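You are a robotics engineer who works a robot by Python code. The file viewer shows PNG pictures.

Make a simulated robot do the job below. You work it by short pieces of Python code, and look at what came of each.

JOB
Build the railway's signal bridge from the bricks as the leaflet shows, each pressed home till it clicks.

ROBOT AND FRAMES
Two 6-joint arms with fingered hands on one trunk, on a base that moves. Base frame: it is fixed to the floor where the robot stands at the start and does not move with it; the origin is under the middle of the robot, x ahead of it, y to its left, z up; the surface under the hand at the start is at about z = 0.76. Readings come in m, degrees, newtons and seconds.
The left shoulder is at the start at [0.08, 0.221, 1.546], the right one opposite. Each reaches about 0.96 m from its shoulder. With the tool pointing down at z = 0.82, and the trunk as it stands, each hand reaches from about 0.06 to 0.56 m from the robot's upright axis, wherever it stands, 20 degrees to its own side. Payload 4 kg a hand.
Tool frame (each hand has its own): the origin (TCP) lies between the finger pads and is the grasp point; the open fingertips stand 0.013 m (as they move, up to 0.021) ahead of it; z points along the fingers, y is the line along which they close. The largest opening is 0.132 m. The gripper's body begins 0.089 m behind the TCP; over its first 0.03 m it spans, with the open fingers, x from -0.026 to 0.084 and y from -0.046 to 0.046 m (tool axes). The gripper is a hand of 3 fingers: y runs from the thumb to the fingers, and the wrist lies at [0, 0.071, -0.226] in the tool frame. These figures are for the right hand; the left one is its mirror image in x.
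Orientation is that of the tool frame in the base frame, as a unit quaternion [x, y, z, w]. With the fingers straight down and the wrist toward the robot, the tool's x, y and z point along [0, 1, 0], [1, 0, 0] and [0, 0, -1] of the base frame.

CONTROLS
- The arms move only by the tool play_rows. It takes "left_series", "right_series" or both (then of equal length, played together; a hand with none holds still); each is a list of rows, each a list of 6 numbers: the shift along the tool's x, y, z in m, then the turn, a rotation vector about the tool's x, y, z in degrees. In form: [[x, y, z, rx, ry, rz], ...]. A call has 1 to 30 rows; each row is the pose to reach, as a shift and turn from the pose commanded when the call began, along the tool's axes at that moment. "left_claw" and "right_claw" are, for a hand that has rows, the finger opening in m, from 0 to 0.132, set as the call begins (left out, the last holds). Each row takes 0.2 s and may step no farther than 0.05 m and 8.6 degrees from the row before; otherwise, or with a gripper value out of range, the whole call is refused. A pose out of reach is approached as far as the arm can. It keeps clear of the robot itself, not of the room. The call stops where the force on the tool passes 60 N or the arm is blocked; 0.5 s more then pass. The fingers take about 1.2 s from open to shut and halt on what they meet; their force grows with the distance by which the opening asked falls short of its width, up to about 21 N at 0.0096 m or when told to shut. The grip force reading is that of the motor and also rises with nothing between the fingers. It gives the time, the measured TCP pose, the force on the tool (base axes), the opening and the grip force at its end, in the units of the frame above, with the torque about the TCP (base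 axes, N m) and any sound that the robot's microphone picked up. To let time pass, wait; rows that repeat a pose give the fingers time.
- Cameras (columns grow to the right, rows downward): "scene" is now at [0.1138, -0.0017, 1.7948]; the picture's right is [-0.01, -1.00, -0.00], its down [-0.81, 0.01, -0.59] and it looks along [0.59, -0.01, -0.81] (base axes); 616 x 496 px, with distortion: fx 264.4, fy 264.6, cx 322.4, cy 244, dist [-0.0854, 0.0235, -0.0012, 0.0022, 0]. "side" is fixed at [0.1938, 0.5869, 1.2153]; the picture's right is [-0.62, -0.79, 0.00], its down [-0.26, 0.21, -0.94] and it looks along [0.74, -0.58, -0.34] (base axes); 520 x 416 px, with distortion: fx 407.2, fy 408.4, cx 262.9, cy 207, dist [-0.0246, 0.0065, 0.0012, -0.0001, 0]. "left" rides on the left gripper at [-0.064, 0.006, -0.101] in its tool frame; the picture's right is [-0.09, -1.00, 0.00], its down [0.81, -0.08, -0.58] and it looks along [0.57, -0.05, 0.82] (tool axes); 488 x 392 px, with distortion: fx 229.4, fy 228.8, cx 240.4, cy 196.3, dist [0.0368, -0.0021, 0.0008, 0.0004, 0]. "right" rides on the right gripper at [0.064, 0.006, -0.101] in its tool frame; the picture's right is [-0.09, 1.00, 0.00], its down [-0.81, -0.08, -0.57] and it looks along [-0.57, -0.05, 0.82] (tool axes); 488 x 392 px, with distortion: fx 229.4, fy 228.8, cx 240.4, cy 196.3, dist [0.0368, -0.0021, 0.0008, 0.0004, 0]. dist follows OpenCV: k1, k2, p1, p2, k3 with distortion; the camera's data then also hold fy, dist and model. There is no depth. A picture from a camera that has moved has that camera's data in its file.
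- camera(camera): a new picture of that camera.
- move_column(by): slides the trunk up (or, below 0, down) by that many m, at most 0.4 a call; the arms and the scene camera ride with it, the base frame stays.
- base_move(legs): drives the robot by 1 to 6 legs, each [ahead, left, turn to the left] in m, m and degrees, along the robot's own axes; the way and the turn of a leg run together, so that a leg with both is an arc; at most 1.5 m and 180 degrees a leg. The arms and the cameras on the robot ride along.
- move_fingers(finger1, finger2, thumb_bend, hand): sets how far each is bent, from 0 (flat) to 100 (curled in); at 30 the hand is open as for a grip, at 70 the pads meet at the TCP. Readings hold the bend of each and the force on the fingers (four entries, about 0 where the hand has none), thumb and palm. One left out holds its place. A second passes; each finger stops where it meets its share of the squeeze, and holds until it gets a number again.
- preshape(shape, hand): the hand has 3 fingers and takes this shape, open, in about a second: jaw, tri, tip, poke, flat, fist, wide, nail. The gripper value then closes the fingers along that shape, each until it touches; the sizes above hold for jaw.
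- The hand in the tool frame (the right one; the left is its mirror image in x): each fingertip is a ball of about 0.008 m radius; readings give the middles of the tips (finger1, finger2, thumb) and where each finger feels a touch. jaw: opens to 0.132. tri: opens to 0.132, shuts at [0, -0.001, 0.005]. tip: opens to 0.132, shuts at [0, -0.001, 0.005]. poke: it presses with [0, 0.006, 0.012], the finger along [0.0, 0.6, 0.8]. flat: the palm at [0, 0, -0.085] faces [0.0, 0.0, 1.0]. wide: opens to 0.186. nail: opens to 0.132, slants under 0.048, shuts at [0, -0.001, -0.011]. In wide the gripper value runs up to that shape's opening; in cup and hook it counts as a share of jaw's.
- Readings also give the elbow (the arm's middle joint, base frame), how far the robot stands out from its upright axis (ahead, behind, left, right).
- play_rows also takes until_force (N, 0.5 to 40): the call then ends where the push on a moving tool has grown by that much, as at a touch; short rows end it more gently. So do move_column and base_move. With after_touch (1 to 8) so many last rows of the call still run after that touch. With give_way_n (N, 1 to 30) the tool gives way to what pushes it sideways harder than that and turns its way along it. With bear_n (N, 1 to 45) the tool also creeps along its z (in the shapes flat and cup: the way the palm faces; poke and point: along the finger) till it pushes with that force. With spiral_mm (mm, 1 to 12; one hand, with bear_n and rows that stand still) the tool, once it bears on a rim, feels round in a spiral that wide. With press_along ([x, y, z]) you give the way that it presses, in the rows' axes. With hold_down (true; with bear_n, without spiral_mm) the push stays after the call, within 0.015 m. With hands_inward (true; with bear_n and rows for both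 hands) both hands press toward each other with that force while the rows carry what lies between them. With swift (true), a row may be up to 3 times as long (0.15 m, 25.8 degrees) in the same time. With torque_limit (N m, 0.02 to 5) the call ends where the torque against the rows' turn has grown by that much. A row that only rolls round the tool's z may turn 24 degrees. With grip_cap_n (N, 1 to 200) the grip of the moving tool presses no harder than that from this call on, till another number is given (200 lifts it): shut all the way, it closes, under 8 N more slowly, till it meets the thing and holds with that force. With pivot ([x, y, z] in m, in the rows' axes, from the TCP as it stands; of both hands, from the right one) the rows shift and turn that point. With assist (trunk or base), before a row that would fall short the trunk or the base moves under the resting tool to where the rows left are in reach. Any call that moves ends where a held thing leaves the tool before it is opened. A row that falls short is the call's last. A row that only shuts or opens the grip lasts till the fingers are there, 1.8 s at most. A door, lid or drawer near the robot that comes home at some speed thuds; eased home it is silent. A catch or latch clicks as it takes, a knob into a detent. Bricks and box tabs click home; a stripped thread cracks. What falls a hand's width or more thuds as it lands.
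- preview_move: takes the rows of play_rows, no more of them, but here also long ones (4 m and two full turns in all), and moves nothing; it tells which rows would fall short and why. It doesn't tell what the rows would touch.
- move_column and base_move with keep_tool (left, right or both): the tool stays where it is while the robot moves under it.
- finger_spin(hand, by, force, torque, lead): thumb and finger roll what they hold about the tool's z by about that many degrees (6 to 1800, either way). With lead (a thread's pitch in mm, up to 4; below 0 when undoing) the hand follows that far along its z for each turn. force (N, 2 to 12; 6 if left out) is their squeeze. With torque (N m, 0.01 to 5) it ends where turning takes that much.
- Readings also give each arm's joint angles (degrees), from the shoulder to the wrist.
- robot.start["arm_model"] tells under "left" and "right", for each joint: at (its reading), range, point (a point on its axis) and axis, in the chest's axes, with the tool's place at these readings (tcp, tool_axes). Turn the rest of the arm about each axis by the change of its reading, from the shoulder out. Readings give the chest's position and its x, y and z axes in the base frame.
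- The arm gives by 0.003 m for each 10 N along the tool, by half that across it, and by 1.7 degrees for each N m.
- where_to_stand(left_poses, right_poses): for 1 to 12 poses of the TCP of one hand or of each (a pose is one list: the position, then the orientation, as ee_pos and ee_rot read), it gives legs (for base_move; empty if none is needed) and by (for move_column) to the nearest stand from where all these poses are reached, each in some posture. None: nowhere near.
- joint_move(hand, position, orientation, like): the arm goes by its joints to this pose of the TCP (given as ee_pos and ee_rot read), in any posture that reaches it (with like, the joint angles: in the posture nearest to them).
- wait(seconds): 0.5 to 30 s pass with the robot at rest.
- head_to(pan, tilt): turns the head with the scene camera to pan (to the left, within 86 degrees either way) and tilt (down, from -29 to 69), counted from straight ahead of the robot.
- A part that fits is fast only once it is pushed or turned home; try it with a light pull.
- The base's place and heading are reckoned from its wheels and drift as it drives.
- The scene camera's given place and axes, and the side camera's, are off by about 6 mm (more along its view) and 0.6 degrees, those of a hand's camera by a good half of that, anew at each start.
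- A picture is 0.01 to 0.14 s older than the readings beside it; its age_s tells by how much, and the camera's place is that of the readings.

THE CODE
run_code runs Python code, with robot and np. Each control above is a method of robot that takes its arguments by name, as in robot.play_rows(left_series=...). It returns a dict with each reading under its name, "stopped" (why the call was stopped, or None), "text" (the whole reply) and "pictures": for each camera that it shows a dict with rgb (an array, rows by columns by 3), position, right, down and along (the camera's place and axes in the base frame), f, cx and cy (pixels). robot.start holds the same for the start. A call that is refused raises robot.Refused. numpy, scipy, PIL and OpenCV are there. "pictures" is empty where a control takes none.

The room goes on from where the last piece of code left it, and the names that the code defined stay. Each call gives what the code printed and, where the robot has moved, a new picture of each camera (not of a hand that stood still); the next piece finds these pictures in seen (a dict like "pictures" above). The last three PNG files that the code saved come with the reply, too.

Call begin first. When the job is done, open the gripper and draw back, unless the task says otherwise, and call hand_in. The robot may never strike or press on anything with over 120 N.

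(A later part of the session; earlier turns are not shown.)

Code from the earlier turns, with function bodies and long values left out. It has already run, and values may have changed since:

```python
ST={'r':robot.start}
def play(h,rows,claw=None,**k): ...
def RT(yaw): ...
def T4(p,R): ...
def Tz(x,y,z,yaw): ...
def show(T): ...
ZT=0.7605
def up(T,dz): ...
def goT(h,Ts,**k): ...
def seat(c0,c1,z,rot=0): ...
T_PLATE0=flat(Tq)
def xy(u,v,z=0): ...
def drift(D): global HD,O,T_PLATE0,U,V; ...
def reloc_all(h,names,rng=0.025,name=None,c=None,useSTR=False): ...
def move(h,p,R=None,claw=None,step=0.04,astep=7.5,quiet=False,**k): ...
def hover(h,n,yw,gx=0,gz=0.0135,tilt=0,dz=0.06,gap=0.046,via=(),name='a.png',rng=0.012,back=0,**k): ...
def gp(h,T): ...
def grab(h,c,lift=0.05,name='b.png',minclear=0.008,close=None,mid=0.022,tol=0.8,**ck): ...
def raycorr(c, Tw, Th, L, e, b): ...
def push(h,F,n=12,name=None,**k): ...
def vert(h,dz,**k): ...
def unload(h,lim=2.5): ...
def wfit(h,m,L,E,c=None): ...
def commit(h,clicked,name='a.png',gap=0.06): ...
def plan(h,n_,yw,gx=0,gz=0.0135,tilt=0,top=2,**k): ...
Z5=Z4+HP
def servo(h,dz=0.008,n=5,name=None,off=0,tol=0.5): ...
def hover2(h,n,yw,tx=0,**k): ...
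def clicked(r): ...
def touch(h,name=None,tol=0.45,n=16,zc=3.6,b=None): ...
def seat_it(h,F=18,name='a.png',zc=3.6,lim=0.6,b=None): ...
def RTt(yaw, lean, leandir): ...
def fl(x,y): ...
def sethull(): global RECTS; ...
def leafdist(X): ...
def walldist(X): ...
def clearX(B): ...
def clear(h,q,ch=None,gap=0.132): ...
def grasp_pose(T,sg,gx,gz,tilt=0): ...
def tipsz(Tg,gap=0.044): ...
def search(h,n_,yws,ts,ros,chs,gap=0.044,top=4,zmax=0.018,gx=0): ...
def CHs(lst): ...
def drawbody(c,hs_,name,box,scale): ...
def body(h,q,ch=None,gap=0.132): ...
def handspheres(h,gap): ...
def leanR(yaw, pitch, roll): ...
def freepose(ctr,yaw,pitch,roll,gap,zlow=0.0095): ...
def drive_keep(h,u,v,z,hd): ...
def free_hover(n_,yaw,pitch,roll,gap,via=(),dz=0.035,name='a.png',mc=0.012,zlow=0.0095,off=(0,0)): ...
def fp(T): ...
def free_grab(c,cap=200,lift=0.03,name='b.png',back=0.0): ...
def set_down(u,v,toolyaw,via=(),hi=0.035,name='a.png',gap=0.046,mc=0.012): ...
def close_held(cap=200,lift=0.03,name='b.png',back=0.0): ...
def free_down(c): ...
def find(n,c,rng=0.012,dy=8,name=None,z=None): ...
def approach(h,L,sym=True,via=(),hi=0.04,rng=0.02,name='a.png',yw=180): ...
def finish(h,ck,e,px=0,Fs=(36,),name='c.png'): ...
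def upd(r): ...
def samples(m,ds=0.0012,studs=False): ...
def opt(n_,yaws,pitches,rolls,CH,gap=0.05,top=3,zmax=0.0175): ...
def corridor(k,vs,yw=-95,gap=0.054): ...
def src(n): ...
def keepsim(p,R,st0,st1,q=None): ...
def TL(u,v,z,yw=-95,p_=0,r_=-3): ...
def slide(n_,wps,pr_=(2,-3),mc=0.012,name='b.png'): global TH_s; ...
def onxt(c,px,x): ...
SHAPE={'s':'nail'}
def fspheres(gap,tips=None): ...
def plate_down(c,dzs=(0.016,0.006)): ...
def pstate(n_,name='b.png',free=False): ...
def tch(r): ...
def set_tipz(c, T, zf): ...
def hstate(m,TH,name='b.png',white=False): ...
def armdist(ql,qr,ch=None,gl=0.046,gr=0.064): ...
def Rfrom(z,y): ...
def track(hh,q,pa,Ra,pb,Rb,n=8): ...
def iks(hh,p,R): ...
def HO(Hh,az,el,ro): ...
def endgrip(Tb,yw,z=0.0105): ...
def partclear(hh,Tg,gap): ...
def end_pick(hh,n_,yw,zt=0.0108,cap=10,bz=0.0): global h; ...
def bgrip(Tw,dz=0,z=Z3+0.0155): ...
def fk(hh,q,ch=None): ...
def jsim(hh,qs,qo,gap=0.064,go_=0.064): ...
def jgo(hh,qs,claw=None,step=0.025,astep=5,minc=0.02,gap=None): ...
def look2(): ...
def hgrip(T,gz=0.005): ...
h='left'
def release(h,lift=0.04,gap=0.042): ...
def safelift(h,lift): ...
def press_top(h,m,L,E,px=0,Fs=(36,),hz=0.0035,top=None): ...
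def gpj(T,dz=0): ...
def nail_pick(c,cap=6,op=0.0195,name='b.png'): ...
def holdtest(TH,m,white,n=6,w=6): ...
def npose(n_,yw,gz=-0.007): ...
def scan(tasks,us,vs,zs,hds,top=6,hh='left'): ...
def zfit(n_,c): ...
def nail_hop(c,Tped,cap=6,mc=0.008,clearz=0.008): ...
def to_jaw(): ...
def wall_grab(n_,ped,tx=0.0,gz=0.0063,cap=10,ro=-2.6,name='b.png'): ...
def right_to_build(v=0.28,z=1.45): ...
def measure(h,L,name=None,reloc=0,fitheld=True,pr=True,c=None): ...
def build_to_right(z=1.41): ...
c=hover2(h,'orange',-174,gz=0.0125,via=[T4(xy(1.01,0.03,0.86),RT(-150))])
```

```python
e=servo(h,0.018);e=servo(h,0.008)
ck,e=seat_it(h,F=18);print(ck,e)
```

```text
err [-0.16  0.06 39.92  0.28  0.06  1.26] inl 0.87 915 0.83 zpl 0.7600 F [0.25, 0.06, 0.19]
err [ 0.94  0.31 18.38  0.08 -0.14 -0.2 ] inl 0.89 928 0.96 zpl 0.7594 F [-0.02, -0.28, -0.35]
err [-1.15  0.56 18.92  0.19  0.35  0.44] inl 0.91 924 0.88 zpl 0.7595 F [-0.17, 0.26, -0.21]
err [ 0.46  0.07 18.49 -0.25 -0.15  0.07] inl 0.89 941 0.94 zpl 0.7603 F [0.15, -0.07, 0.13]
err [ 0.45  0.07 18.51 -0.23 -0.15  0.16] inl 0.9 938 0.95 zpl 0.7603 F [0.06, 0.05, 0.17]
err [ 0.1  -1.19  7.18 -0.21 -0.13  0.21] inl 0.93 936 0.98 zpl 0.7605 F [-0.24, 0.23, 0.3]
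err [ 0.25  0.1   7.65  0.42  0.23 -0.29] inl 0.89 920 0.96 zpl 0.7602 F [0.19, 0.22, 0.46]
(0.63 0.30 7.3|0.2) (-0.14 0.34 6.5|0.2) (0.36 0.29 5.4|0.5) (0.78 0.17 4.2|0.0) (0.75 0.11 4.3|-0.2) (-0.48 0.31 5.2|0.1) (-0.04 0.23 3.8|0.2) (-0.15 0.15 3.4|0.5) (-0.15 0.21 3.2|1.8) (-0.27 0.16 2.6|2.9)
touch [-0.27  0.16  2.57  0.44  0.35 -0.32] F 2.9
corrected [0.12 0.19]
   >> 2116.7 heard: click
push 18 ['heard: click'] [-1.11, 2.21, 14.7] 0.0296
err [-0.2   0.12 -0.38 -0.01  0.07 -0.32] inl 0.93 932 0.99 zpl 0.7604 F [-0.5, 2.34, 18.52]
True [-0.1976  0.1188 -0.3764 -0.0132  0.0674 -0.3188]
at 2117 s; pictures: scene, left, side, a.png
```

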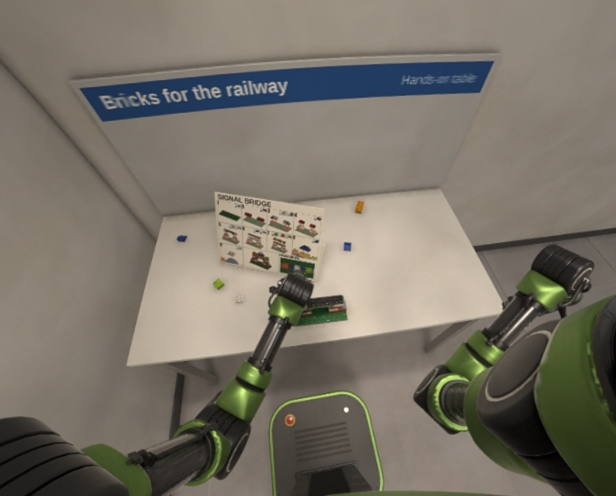

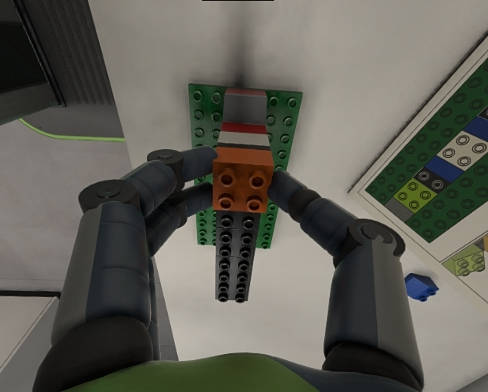

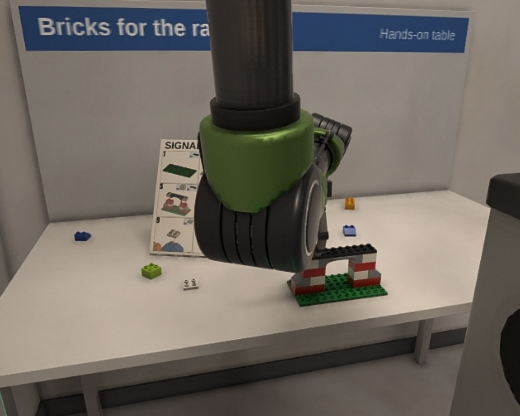

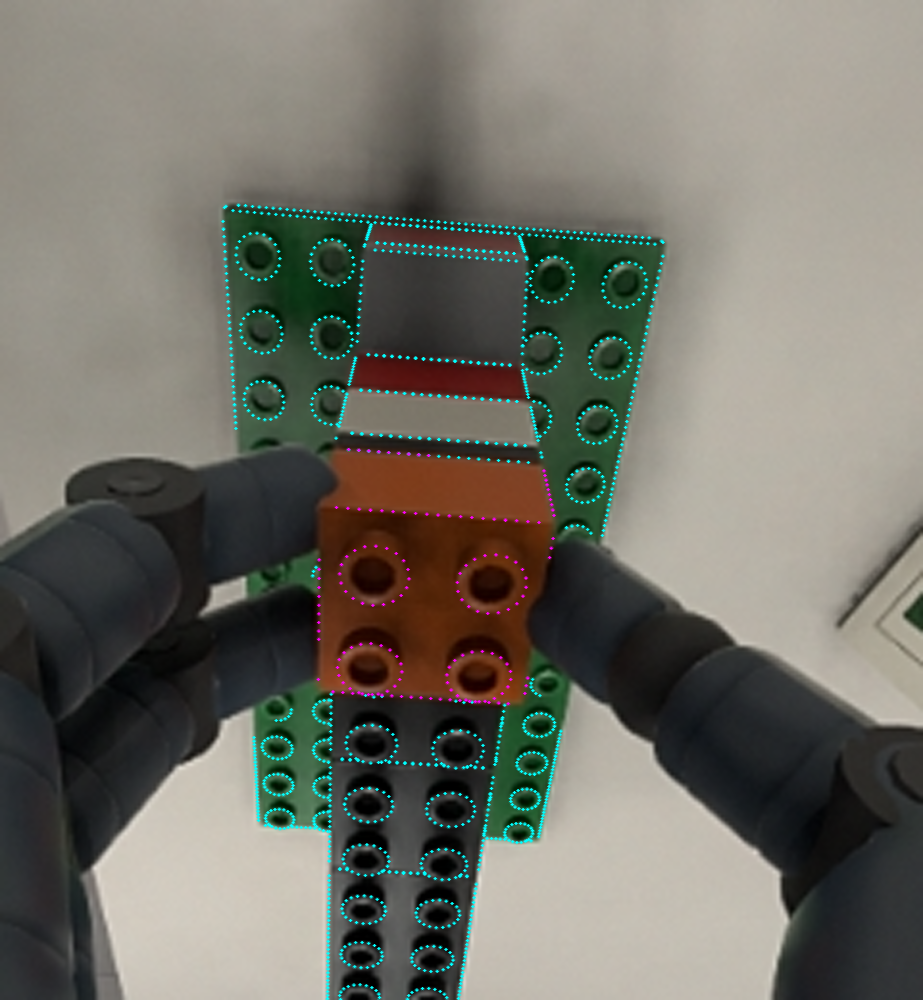

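```python
finish(h,ck,e)
goT(h,[T4(xy(0.64,0.42,0.95),RT(-170)),T4(xy(0.68,0.54,0.90),RT(-150))])
c=reloc_all(h,['lime','wp'],name='a.png')
print(ST['r'][h+'_joint angles'])
```

```text
released at 1.86 [] [0.42, 0.04, -0.19] 0.0419 [0.0, 0.0, 0.0, 0.1, 0.0, 0.0]
seat err [-0.12  0.19 -0.49 -0.51 -0.03  0.04] inl 0.85 0.97 148
placed orange 15 plate from start 1.2 mm
map shift [ 1.5 -1.8  0.   0.   0.   0.5] 0.82 281
[-8.8, -0.6, 0.0, 104.4, -24.7, -71.5, -141.2]
at 2129 s; pictures: scene, left, side, c.png, a.png
```

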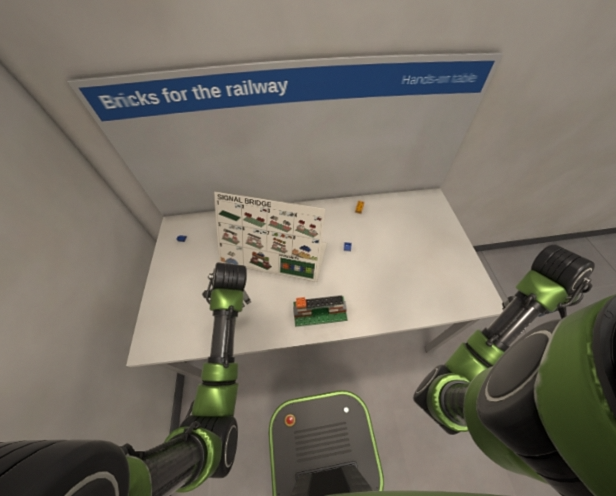

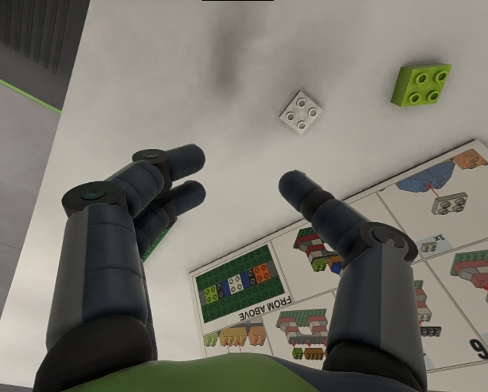

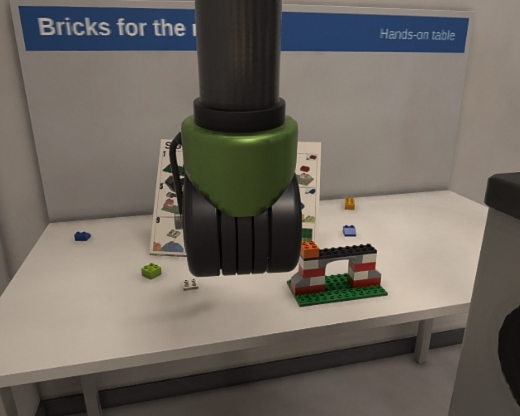

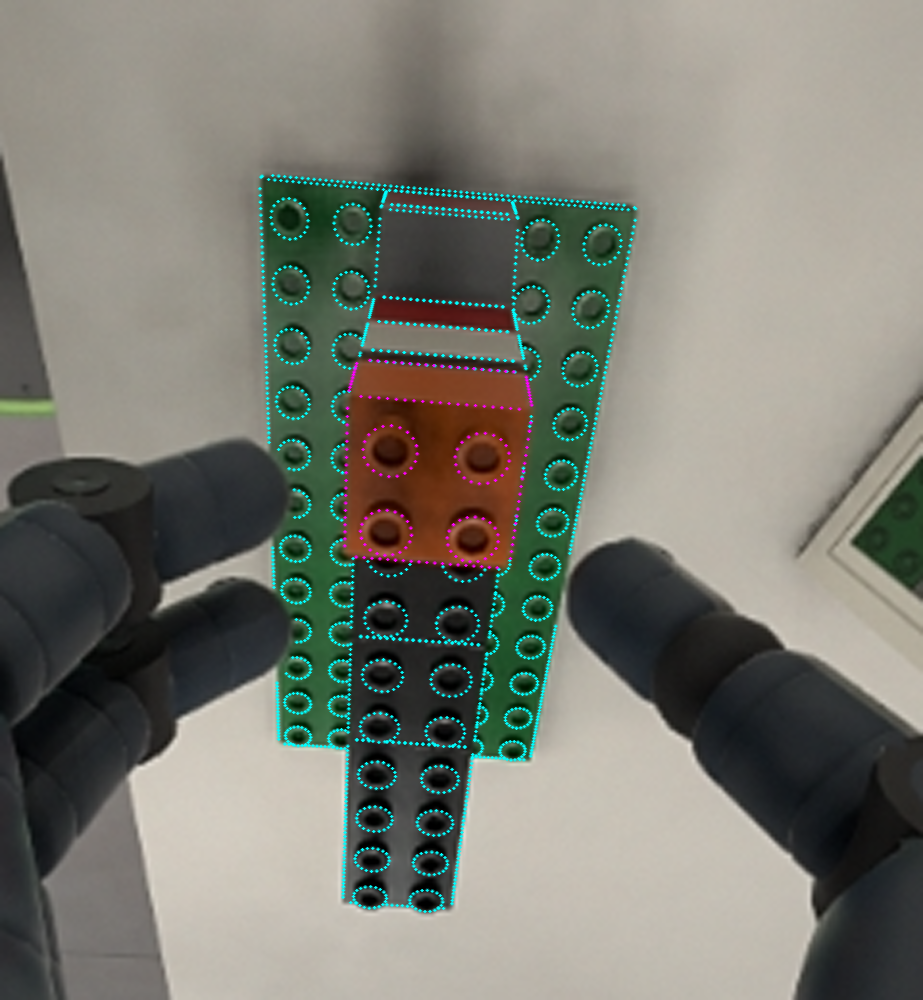

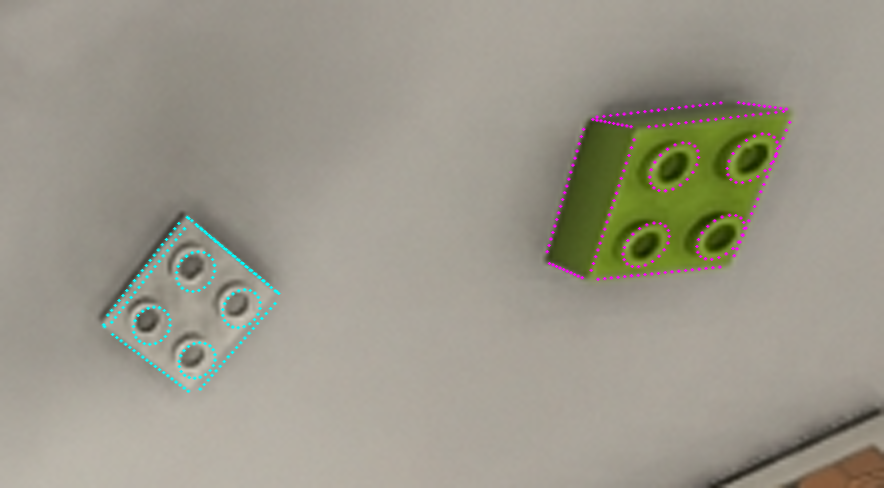

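```python
c=hover2(h,'lime',-140,gz=0.0125)
grab(h,c,tol=0.7)
```

```text
lime uvz=[0.7984 0.662  0.7605] tilt=[0. 0.] yawT=128.98 0.87 149 moved 2.2 mm
lime uvz=[0.7987 0.6624 0.7605] tilt=[0. 0.] yawT=128.76 0.84 148 moved 0.5 mm
at grasp [-0.1 -0.3  0.3  0.5  0.1 -0.1] [-0.3, -0.7, 1.1]
gap=0.0297 gf=21.0 ff=[9.5, 9.2, 0.0, 0.1, 18.7, 0.0] tips=[[-0.011, 0.0215, 0.0047], [0.0124, 0.022, 0.0046], [-0.0005, -0.021, 0.0024]] F=[0.0, -1.1, -0.3] []
held [0.47 0.96 0.25 2.16 0.04 0.11] 1.0 98 0.0296 []
at 2141 s; pictures: scene, left, side, a.png, b.png
```

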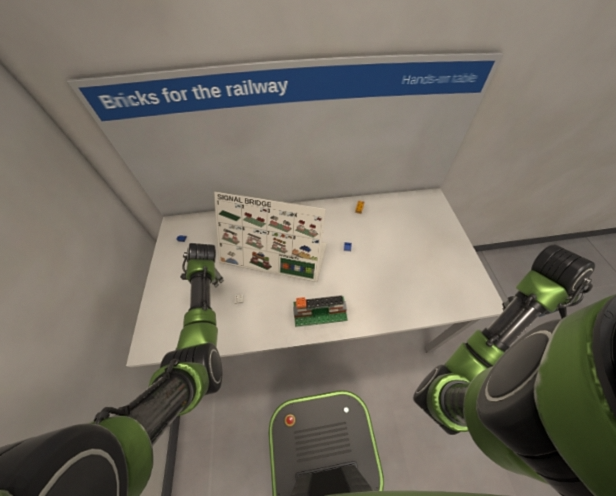

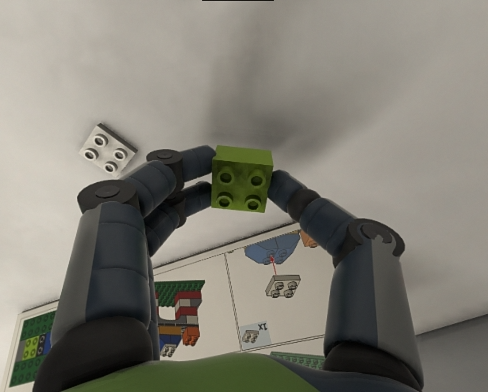

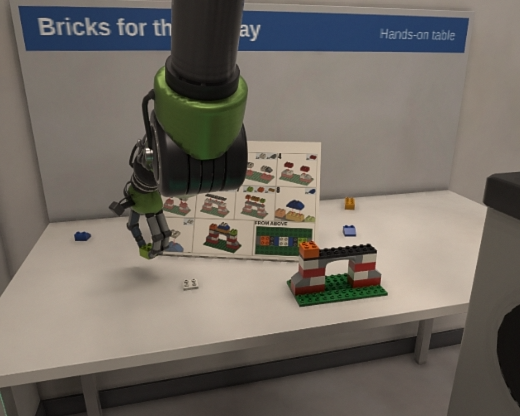

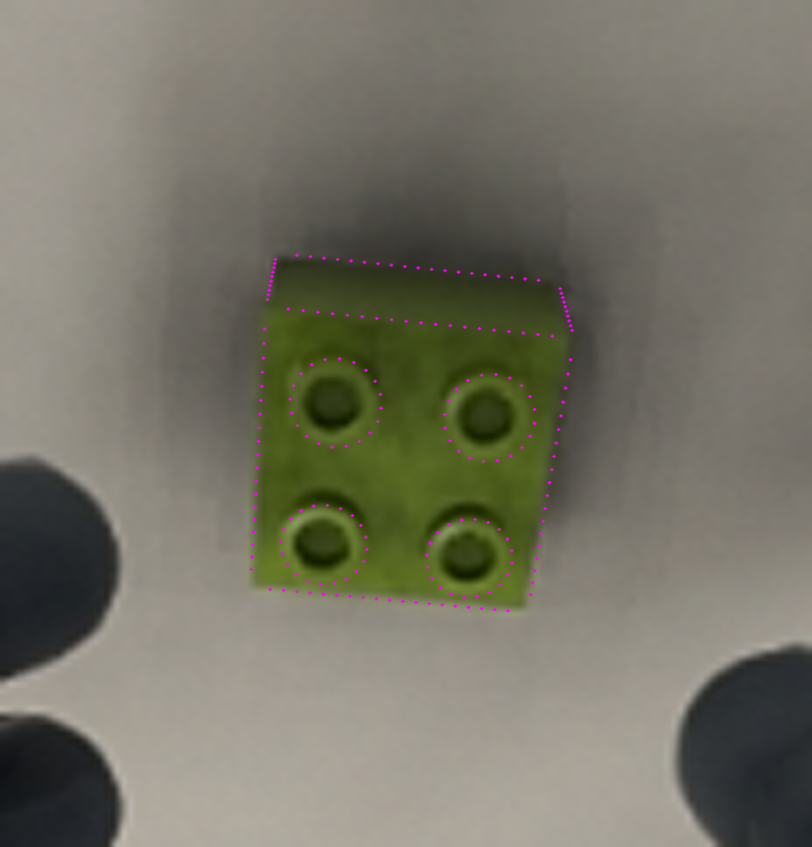

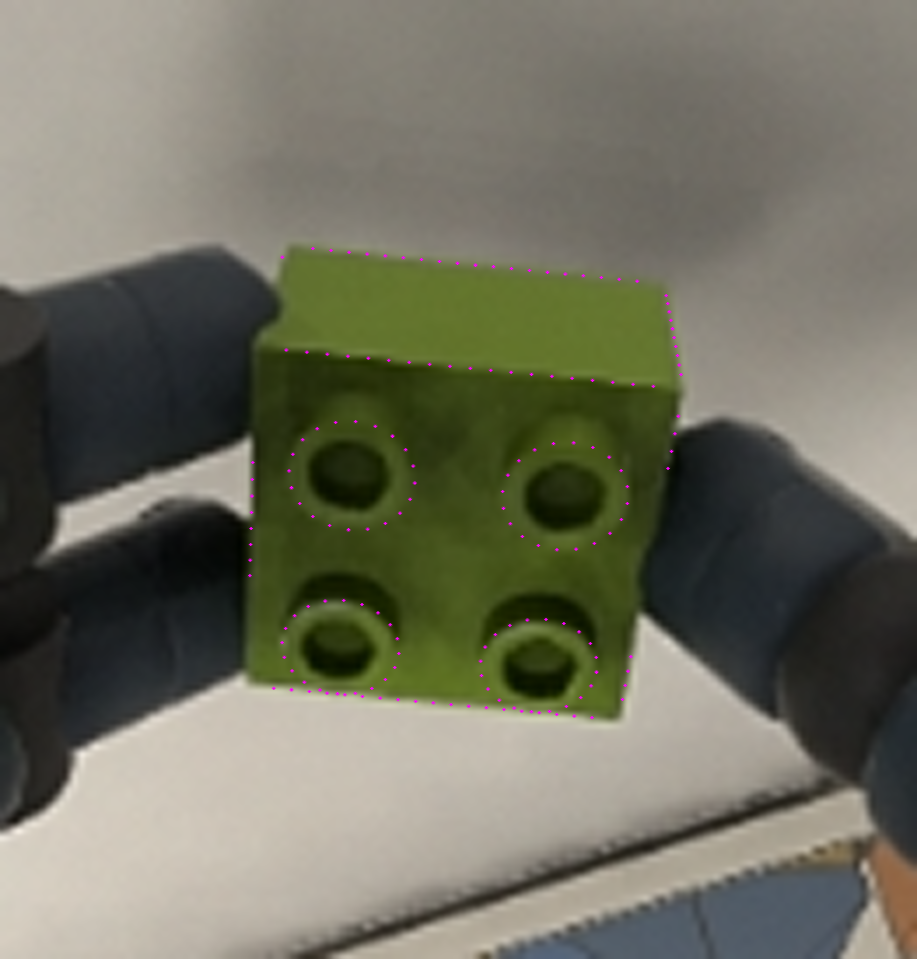

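```python
L=approach(h,seat(9,10,Z5),via=[T4(xy(0.72,0.60,0.90),RT(-145)),T4(xy(0.65,0.44,0.95),RT(-165)),T4(xy(0.64,0.28,0.95),RT(-178))],name='a.png',hi=0.04,rng=0.02)
print(ST['r'][h+'_joint angles'])
```

```text
err [-3.29 -5.77 39.72  0.24  0.08  0.59] inl 0.91 409 0.95 zpl 0.7604 F [-0.04, 0.04, 0.12]
map shift [-2.  -4.7  0.   0.   0.  -0.6]
[-46.4, 15.3, 0.0, 85.9, -26.3, -73.7, -134.6]
at 2147 s; pictures: scene, left, side, a.png
```

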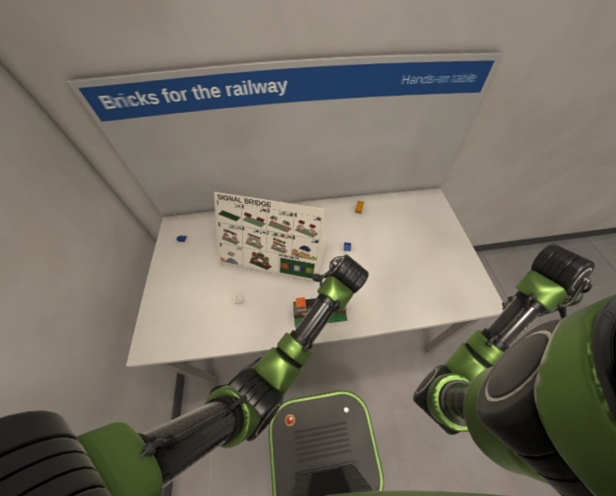

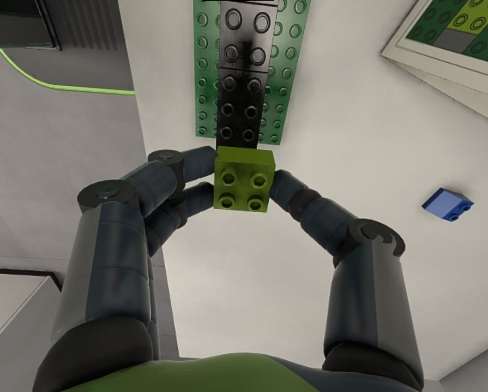

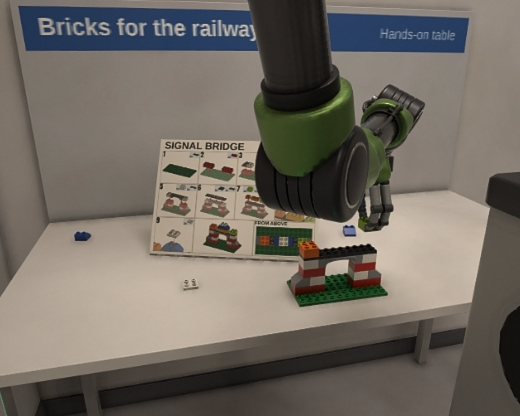

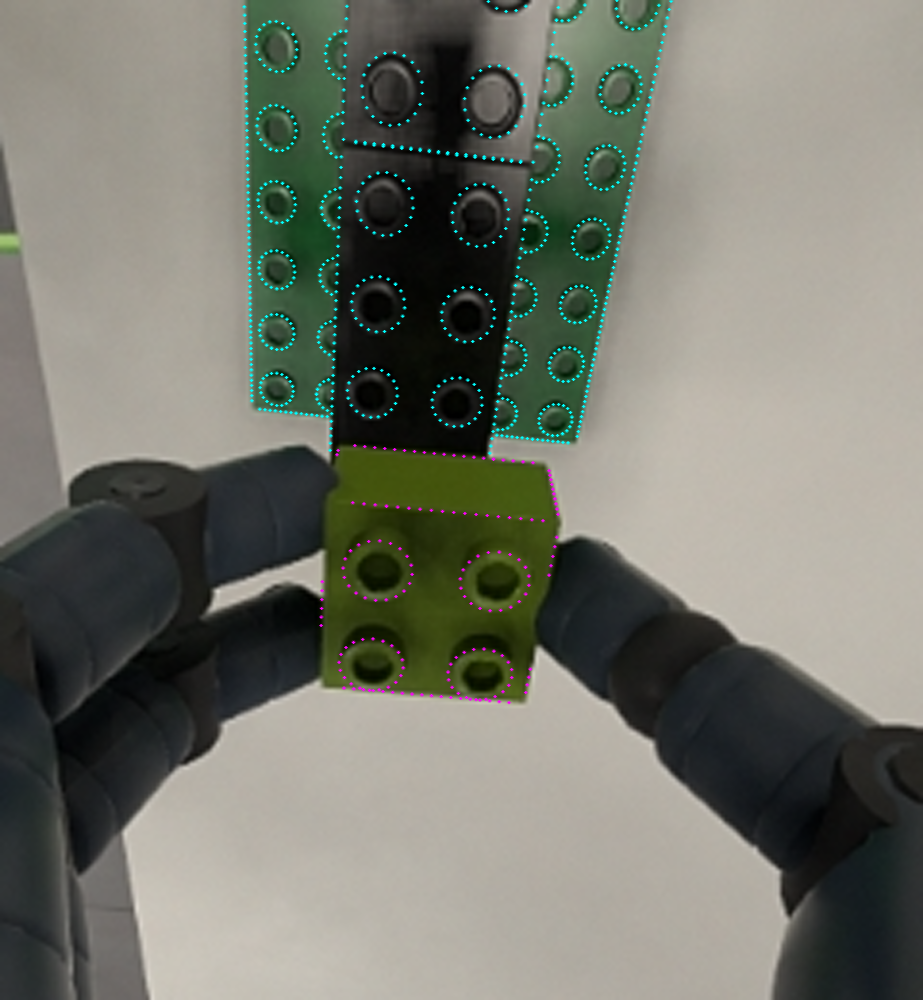

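```python
print([j['range'] for j in robot.start['arm_model']['left']['joints']] if 'joints' in robot.start['arm_model']['left'] else robot.start['arm_model']['left'].keys())
e=servo(h,0.018);e=servo(h,0.008)
ck,e=seat_it(h,F=18);print(ck,e)
```

```text
dict_keys(['at', 'range', 'point', 'axis', 'slides', 'tcp', 'tool_axes'])
err [-2.32 -5.81 39.97  0.32  0.05  0.76] inl 0.92 423 0.98 zpl 0.7600 F [-0.15, 0.39, -0.25]
err [-0.08  0.19 25.19  0.09 -0.08 -0.12] inl 0.91 415 0.96 zpl 0.7601 F [0.21, -0.18, -0.48]
err [ 0.14 -0.81 17.99  0.11 -0.15 -0.11] inl 0.9 390 0.97 zpl 0.7600 F [-0.25, 0.16, -0.05]
err [ 0.48 -0.11 18.22 -0.26 -0.19  0.47] inl 0.9 402 0.94 zpl 0.7599 F [0.11, -0.21, -0.49]
err [ 0.54 -0.13 18.39 -0.16  0.23  0.01] inl 0.92 401 0.95 zpl 0.7598 F [0.03, 0.26, -0.46]
err [ 0.56 -0.05 18.35 -0.14  0.2  -0.01] inl 0.91 399 0.97 zpl 0.7599 F [-0.34, -0.3, 0.33]
err [-1.27  0.13  7.71  0.43 -0.    0.09] inl 0.88 346 0.94 zpl 0.7593 F [0.46, 0.18, -0.21]
err [ 0.16 -0.33  7.91  0.06 -0.08  0.04] inl 0.92 365 0.89 zpl 0.7603 F [0.36, 0.21, 0.17]
(1.22 -0.34 7.1|-0.2) (0.50 -0.33 6.4|-0.3) (-0.80 0.78 5.8|-0.7) (0.65 0.45 3.8|0.2) (0.75 -0.61 4.0|-0.1) (-0.56 0.47 4.4|-0.2) (-0.58 0.44 4.4|-0.1) (-0.19 -0.55 3.6|0.0) (-0.21 -0.54 3.6|0.0) (0.47 0.18 4.3|-0.0) (0.76 0.09 3.5|-0.1) (0.73 0.06 3.6|-0.2) (-0.82 0.17 3.8|0.3) (-0.78 0.20 3.7|-0.3) (1.26 0.04 3.9|-0.1) (0.48 0.05 4.2|0.3)
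touch [ 0.48  0.05  4.21  0.47 -0.17  0.  ] F 0.3
corrected [-0.02  0.04]
NOT CENTRED
False [ 0.4849  0.0717  4.2104  0.4987 -0.1776  0.0146]
at 2180 s; pictures: scene, left, side
```

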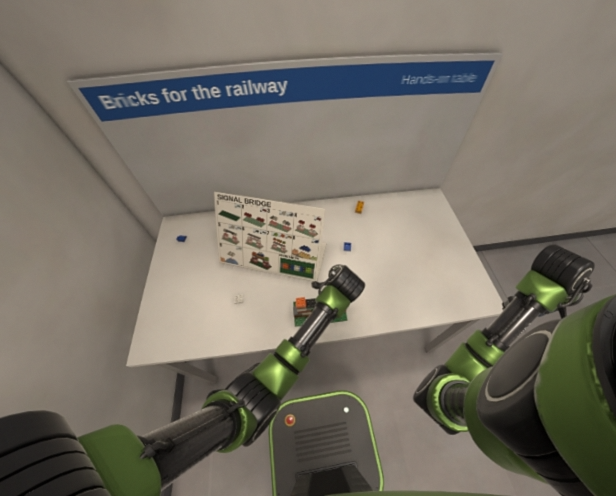

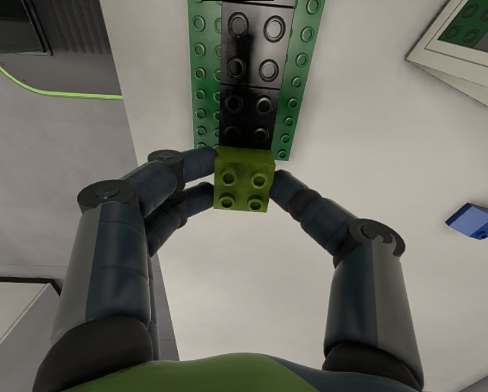

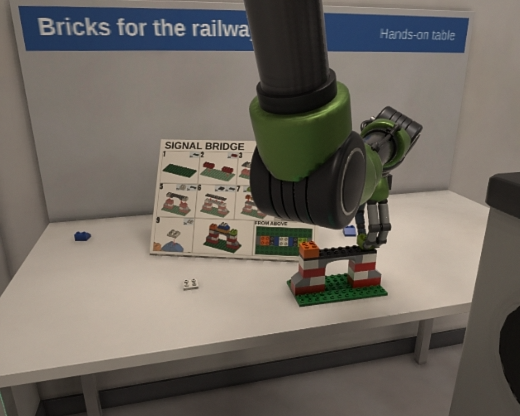

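```python
ck,e=seat_it(h,F=18);print(ck,e)
```

```text
(-1.21 0.04 2.7|1.2) (-1.08 0.15 2.9|-0.1) (-1.07 0.15 2.9|-0.5) (-1.15 0.11 2.6|1.0) (-1.16 0.08 2.5|1.6) (-1.10 0.12 2.6|-0.3) (-1.16 0.03 2.5|1.0) (-0.30 0.12 2.7|-0.0) (-1.14 0.14 2.5|1.6) (-1.18 0.12 2.4|2.1)
touch [-1.18  0.12  2.43  0.62  0.01  0.43] F 2.1
corrected [-0.69  0.16]
NOT CENTRED
False [-1.1762  0.1305  2.4229  0.6341  0.0138  0.3997]
at 2196 s; pictures: scene, left, side
```

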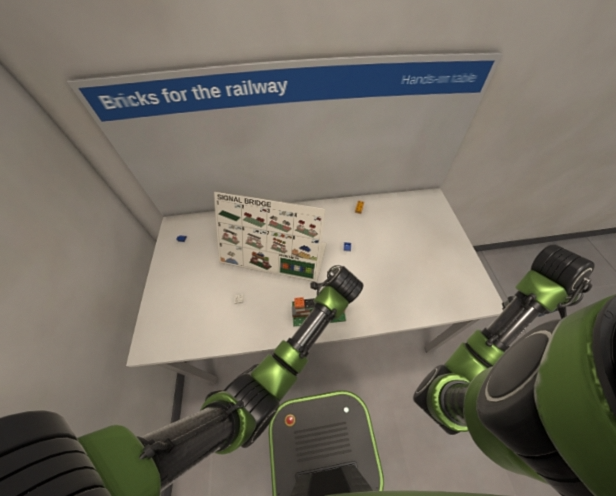

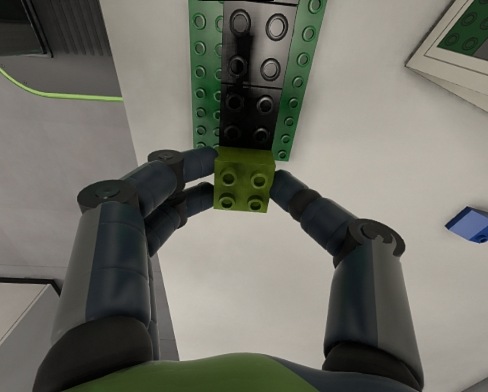

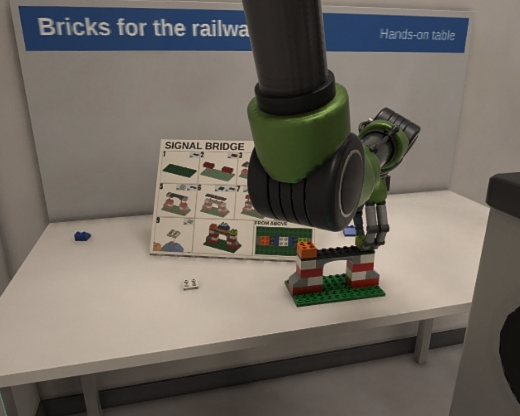

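```python
c,Tw,Th,e=measure(h,L,'a.png',fitheld=2);print(show(Tw),'from start %.1f mm'%(1e3*np.linalg.norm((Tw-T_PLATE0)[:2,3])))
```

```text
err [-1.12  0.22  2.57  0.93  0.16  0.33] inl 0.92 341 0.9 zpl 0.7603 F [-0.8, -0.48, 1.97]
uvz=[0.6394 0.2837 0.7603] tilt=[ 0.04 -0.  ] yawT=-92.27 from start 4.7 mm
at 2197 s; pictures: scene, side, a.png
```

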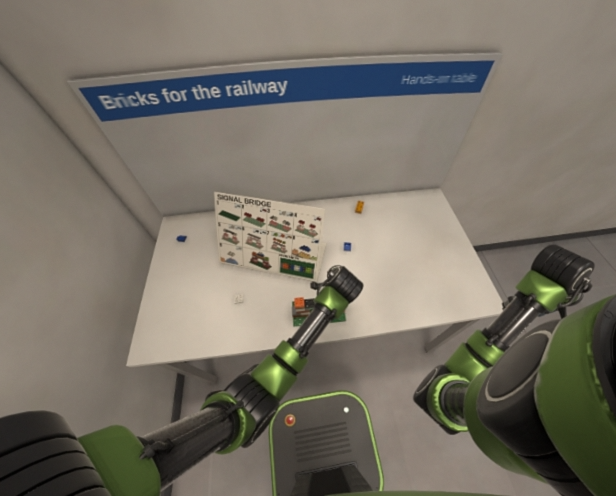

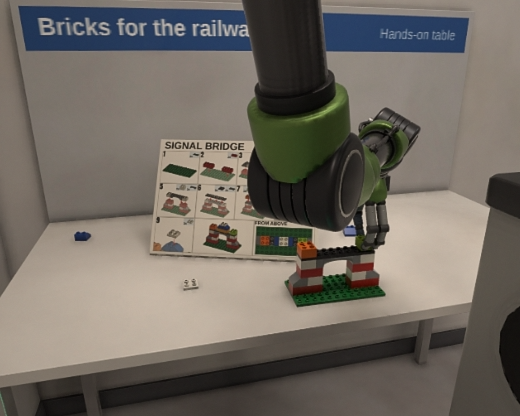

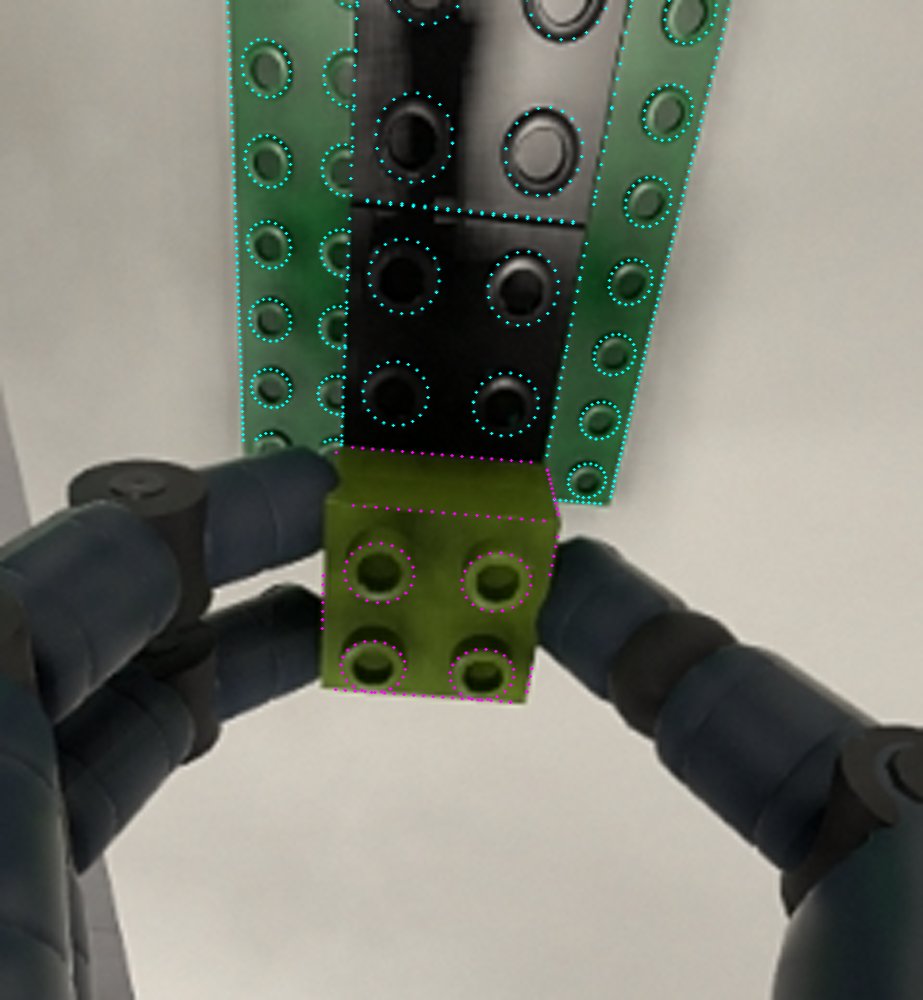

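```python
r,e=push(h,18,name='a.png');ck=clicked(r);print(ck)
```

```text
>> 2199.5 heard: click
push 18 ['heard: click'] [-0.28, 1.77, 14.46] 0.0312
err [-1.17  0.41 -0.49  0.46  0.04  0.09] inl 0.87 336 0.94 zpl 0.7597 F [1.58, 1.27, 16.82]
True
at 2200 s; pictures: scene, left, side, a.png
```

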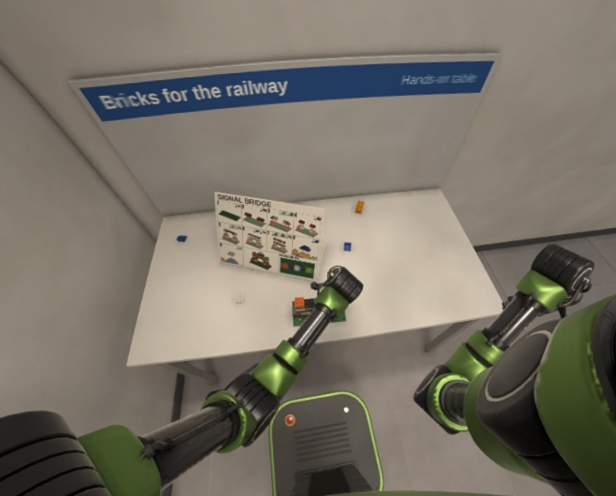

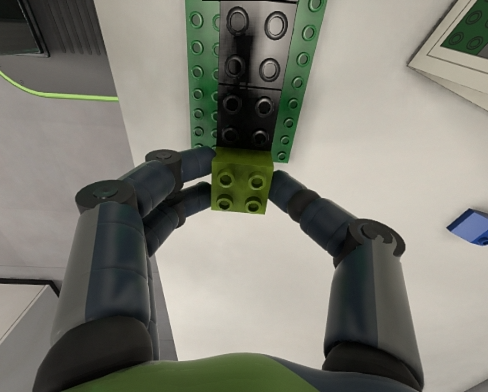

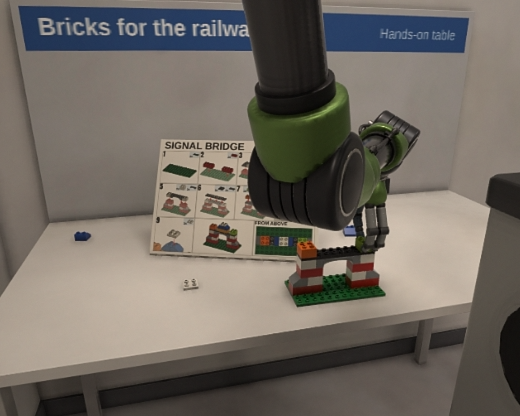

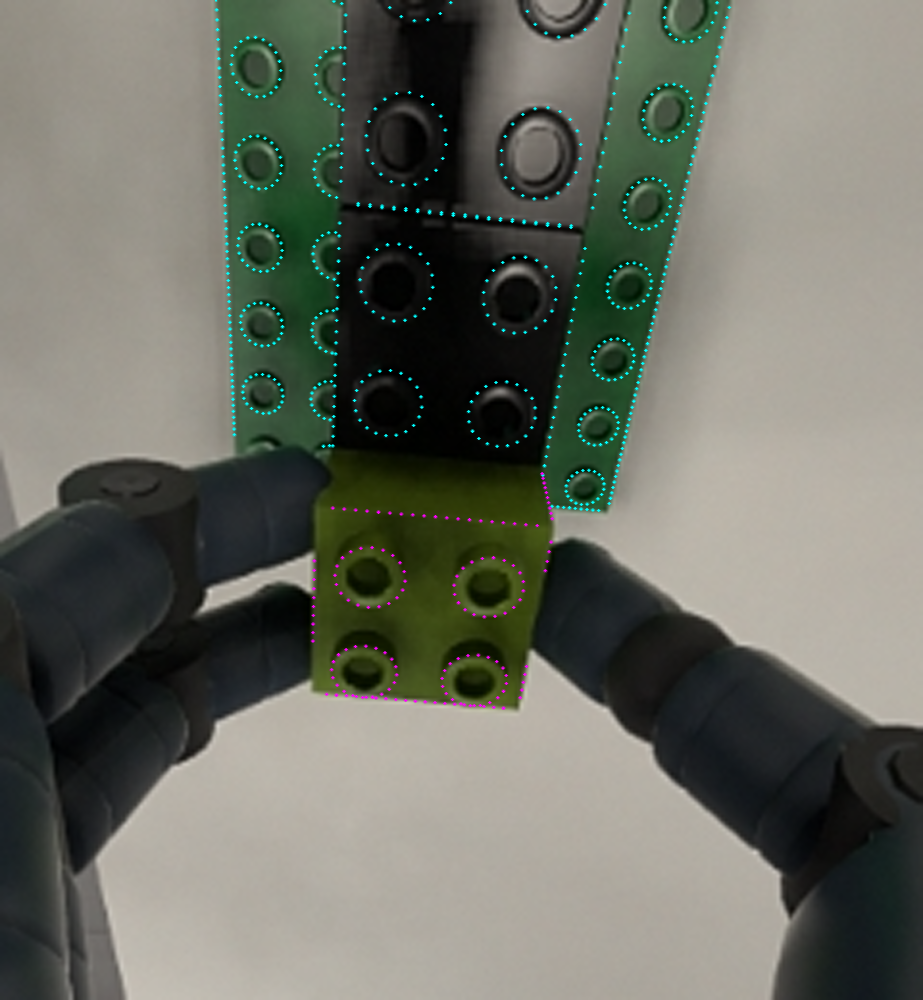

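```python
finish(h,ck,e)
build_to_right(1.43)
c=reloc_all(h,['yellow'],name='a.png',rng=0.02) if False else None
c=hover2(h,'yellow',-115,gz=0.0135,rng=0.02,dz=0.07)
print(ST['r'][h+'_joint angles'])
```

```text
released at 2.25 [] [0.04, -0.34, -0.25] 0.0422 [0.0, 0.0, 0.0, 0.1, 0.0, 0.0]
seat err [-1.23  0.06 -1.53 -0.22 -0.12  0.13] inl 0.92 0.96 123
placed lime 16 plate from start 5.0 mm
stand (array([0.1998, 0.0762]), -27.2) 1.4589
stand (array([0.4119, 0.0577]), -73.8) 1.4322
[ 0.8036 -0.2413  0.9635] -177.31186958628842
yellow uvz=[1.1197 0.0108 0.7605] tilt=[0. 0.] yawT=154.62 0.81 203 moved 7.0 mm
[21.6, 17.2, 0.0, 77.6, -40.0, -92.6, -93.6]
at 2223 s; pictures: scene, right, left, side, c.png, a.png
```

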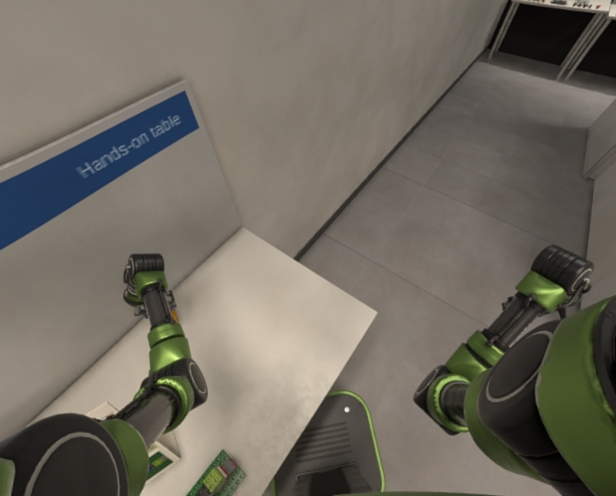

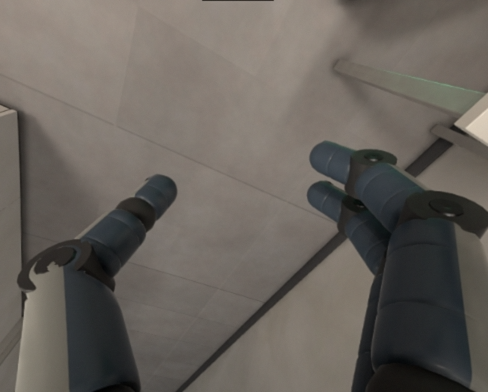

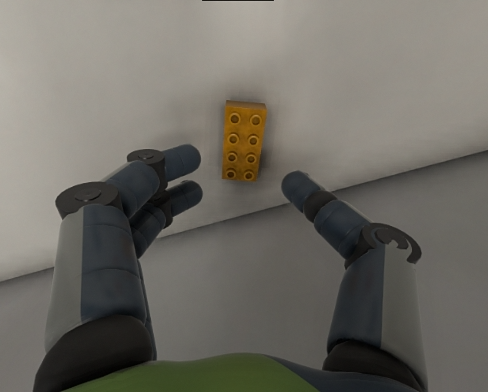

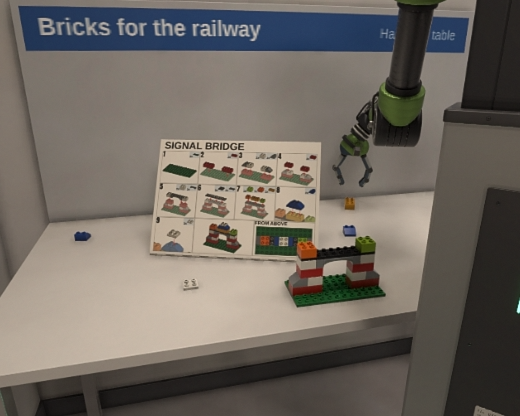

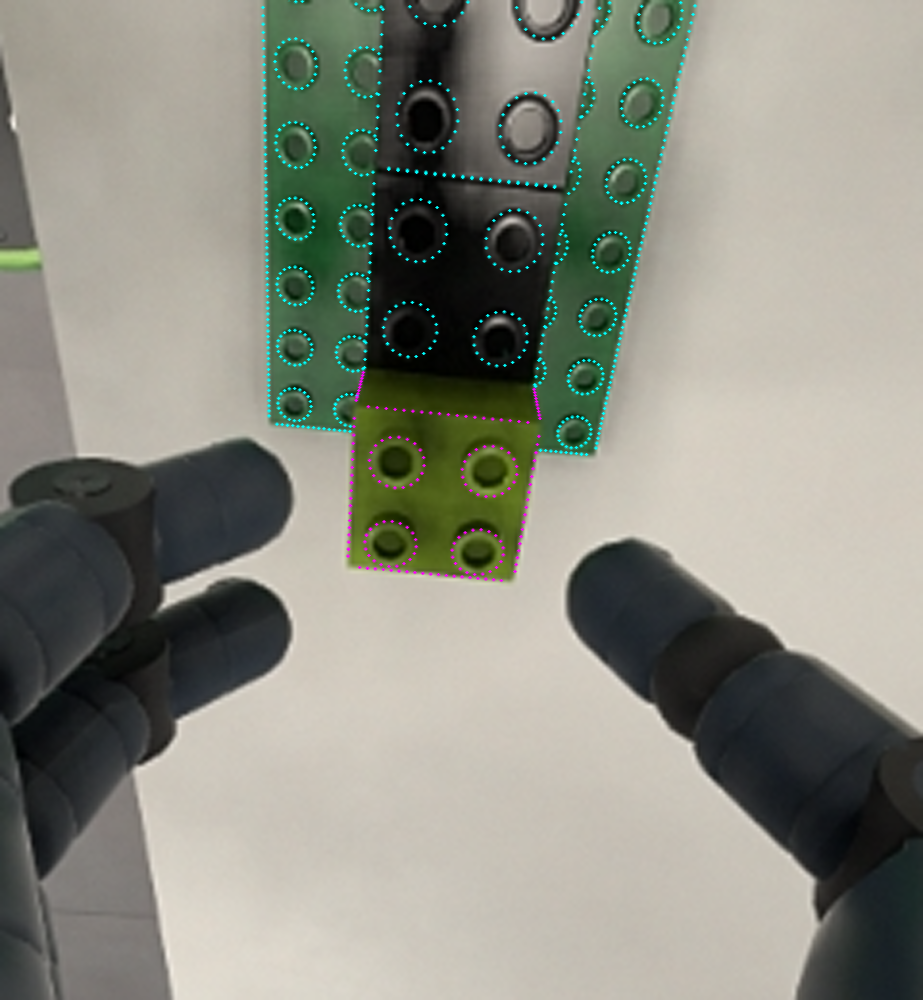

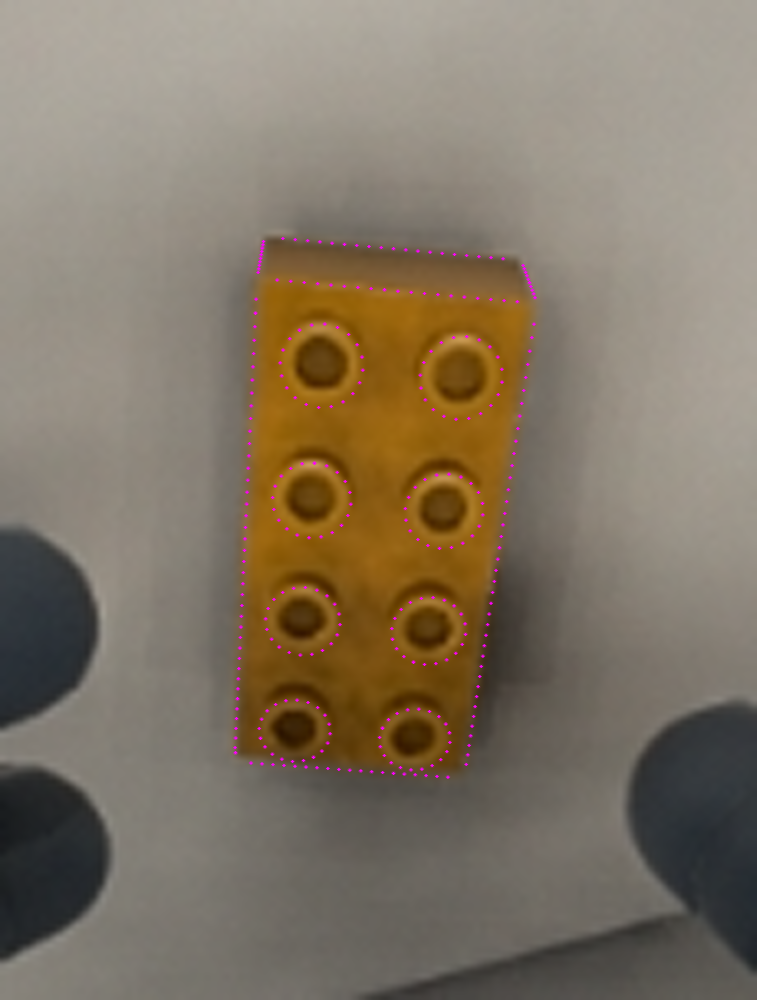

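```python
drift(Tz(0.0,0,0,0)) if False else None
grab(h,c,tol=0.7)
print(robot.start['arm_model']['left']['range'])
for (pu,pv,py) in [(0.70,0.49,-179),(0.71,0.665,-165)]:
    Tp=T4(xy(pu,pv,ZT+0.024),RT(py));print(pu,pv)
    scan([('wp',npose('wp',-179),'nail'),('wp',up(Tp,0.01),'nail'),('wp',up(Tp,-0.006),'jaw')],[0.10,0.145,0.2],[0.426,0.5,0.56,0.62],[1.40,1.46],[0],top=4)
SHAPE['s']='jaw'
```

```text
yellow uvz=[1.1194 0.0103 0.7605] tilt=[0. 0.] yawT=154.57 0.84 195 moved 0.6 mm
at grasp [ 0.1  0.3  0.7 -0.1 -0.2  0.1] [-0.9, -0.1, -0.9]
gap=0.0301 gf=20.9 ff=[9.0, 9.6, 0.0, 0.0, 18.7, 0.0] tips=[[-0.0113, 0.022, 0.0047], [0.0118, 0.0225, 0.0042], [0.0003, -0.0212, 0.0026]] F=[0.9, -0.7, 0.5] []
held [ 0.28  1.36  0.52  2.51 -0.83 -0.35] 0.99 155 0.0301 []
[[-107.0, 107.0], [-66.0, 124.0], [0.0, 0.0], [2.0, 147.0], [-164.0, 164.0], [-115.0, 115.0], [-172.0, 172.0]]
0.7 0.49
(0.1, 0.56, 1.4, 0, [25, 35, 37]) leaf=0.075 back=0.398 wall=0.237 table=0.001 bricks=0.086
(0.1, 0.56, 1.46, 0, [22, 29, 23]) leaf=0.075 back=0.398 wall=0.237 table=0.001 bricks=0.086
(0.1, 0.62, 1.4, 0, [33, 34, 29]) leaf=0.075 back=0.398 wall=0.177 table=0.001 bricks=0.086
(0.145, 0.56, 1.4, 0, [25, 36, 38]) leaf=0.075 back=0.398 wall=0.237 table=0.001 bricks=0.086
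0.71 0.665
(0.1, 0.56, 1.4, 0, [25, 30, 31]) leaf=0.075 back=0.398 wall=0.237 table=0.001 bricks=0.176
(0.1, 0.56, 1.46, 0, [22, 36, 35]) leaf=0.075 back=0.398 wall=0.237 table=0.001 bricks=0.176
(0.1, 0.62, 1.4, 0, [33, 38, 39]) leaf=0.075 back=0.398 wall=0.177 table=0.001 bricks=0.176
(0.145, 0.56, 1.4, 0, [25, 30, 32]) leaf=0.075 back=0.398 wall=0.237 table=0.001 bricks=0.176
at 2232 s; pictures: scene, left, side, b.png
```

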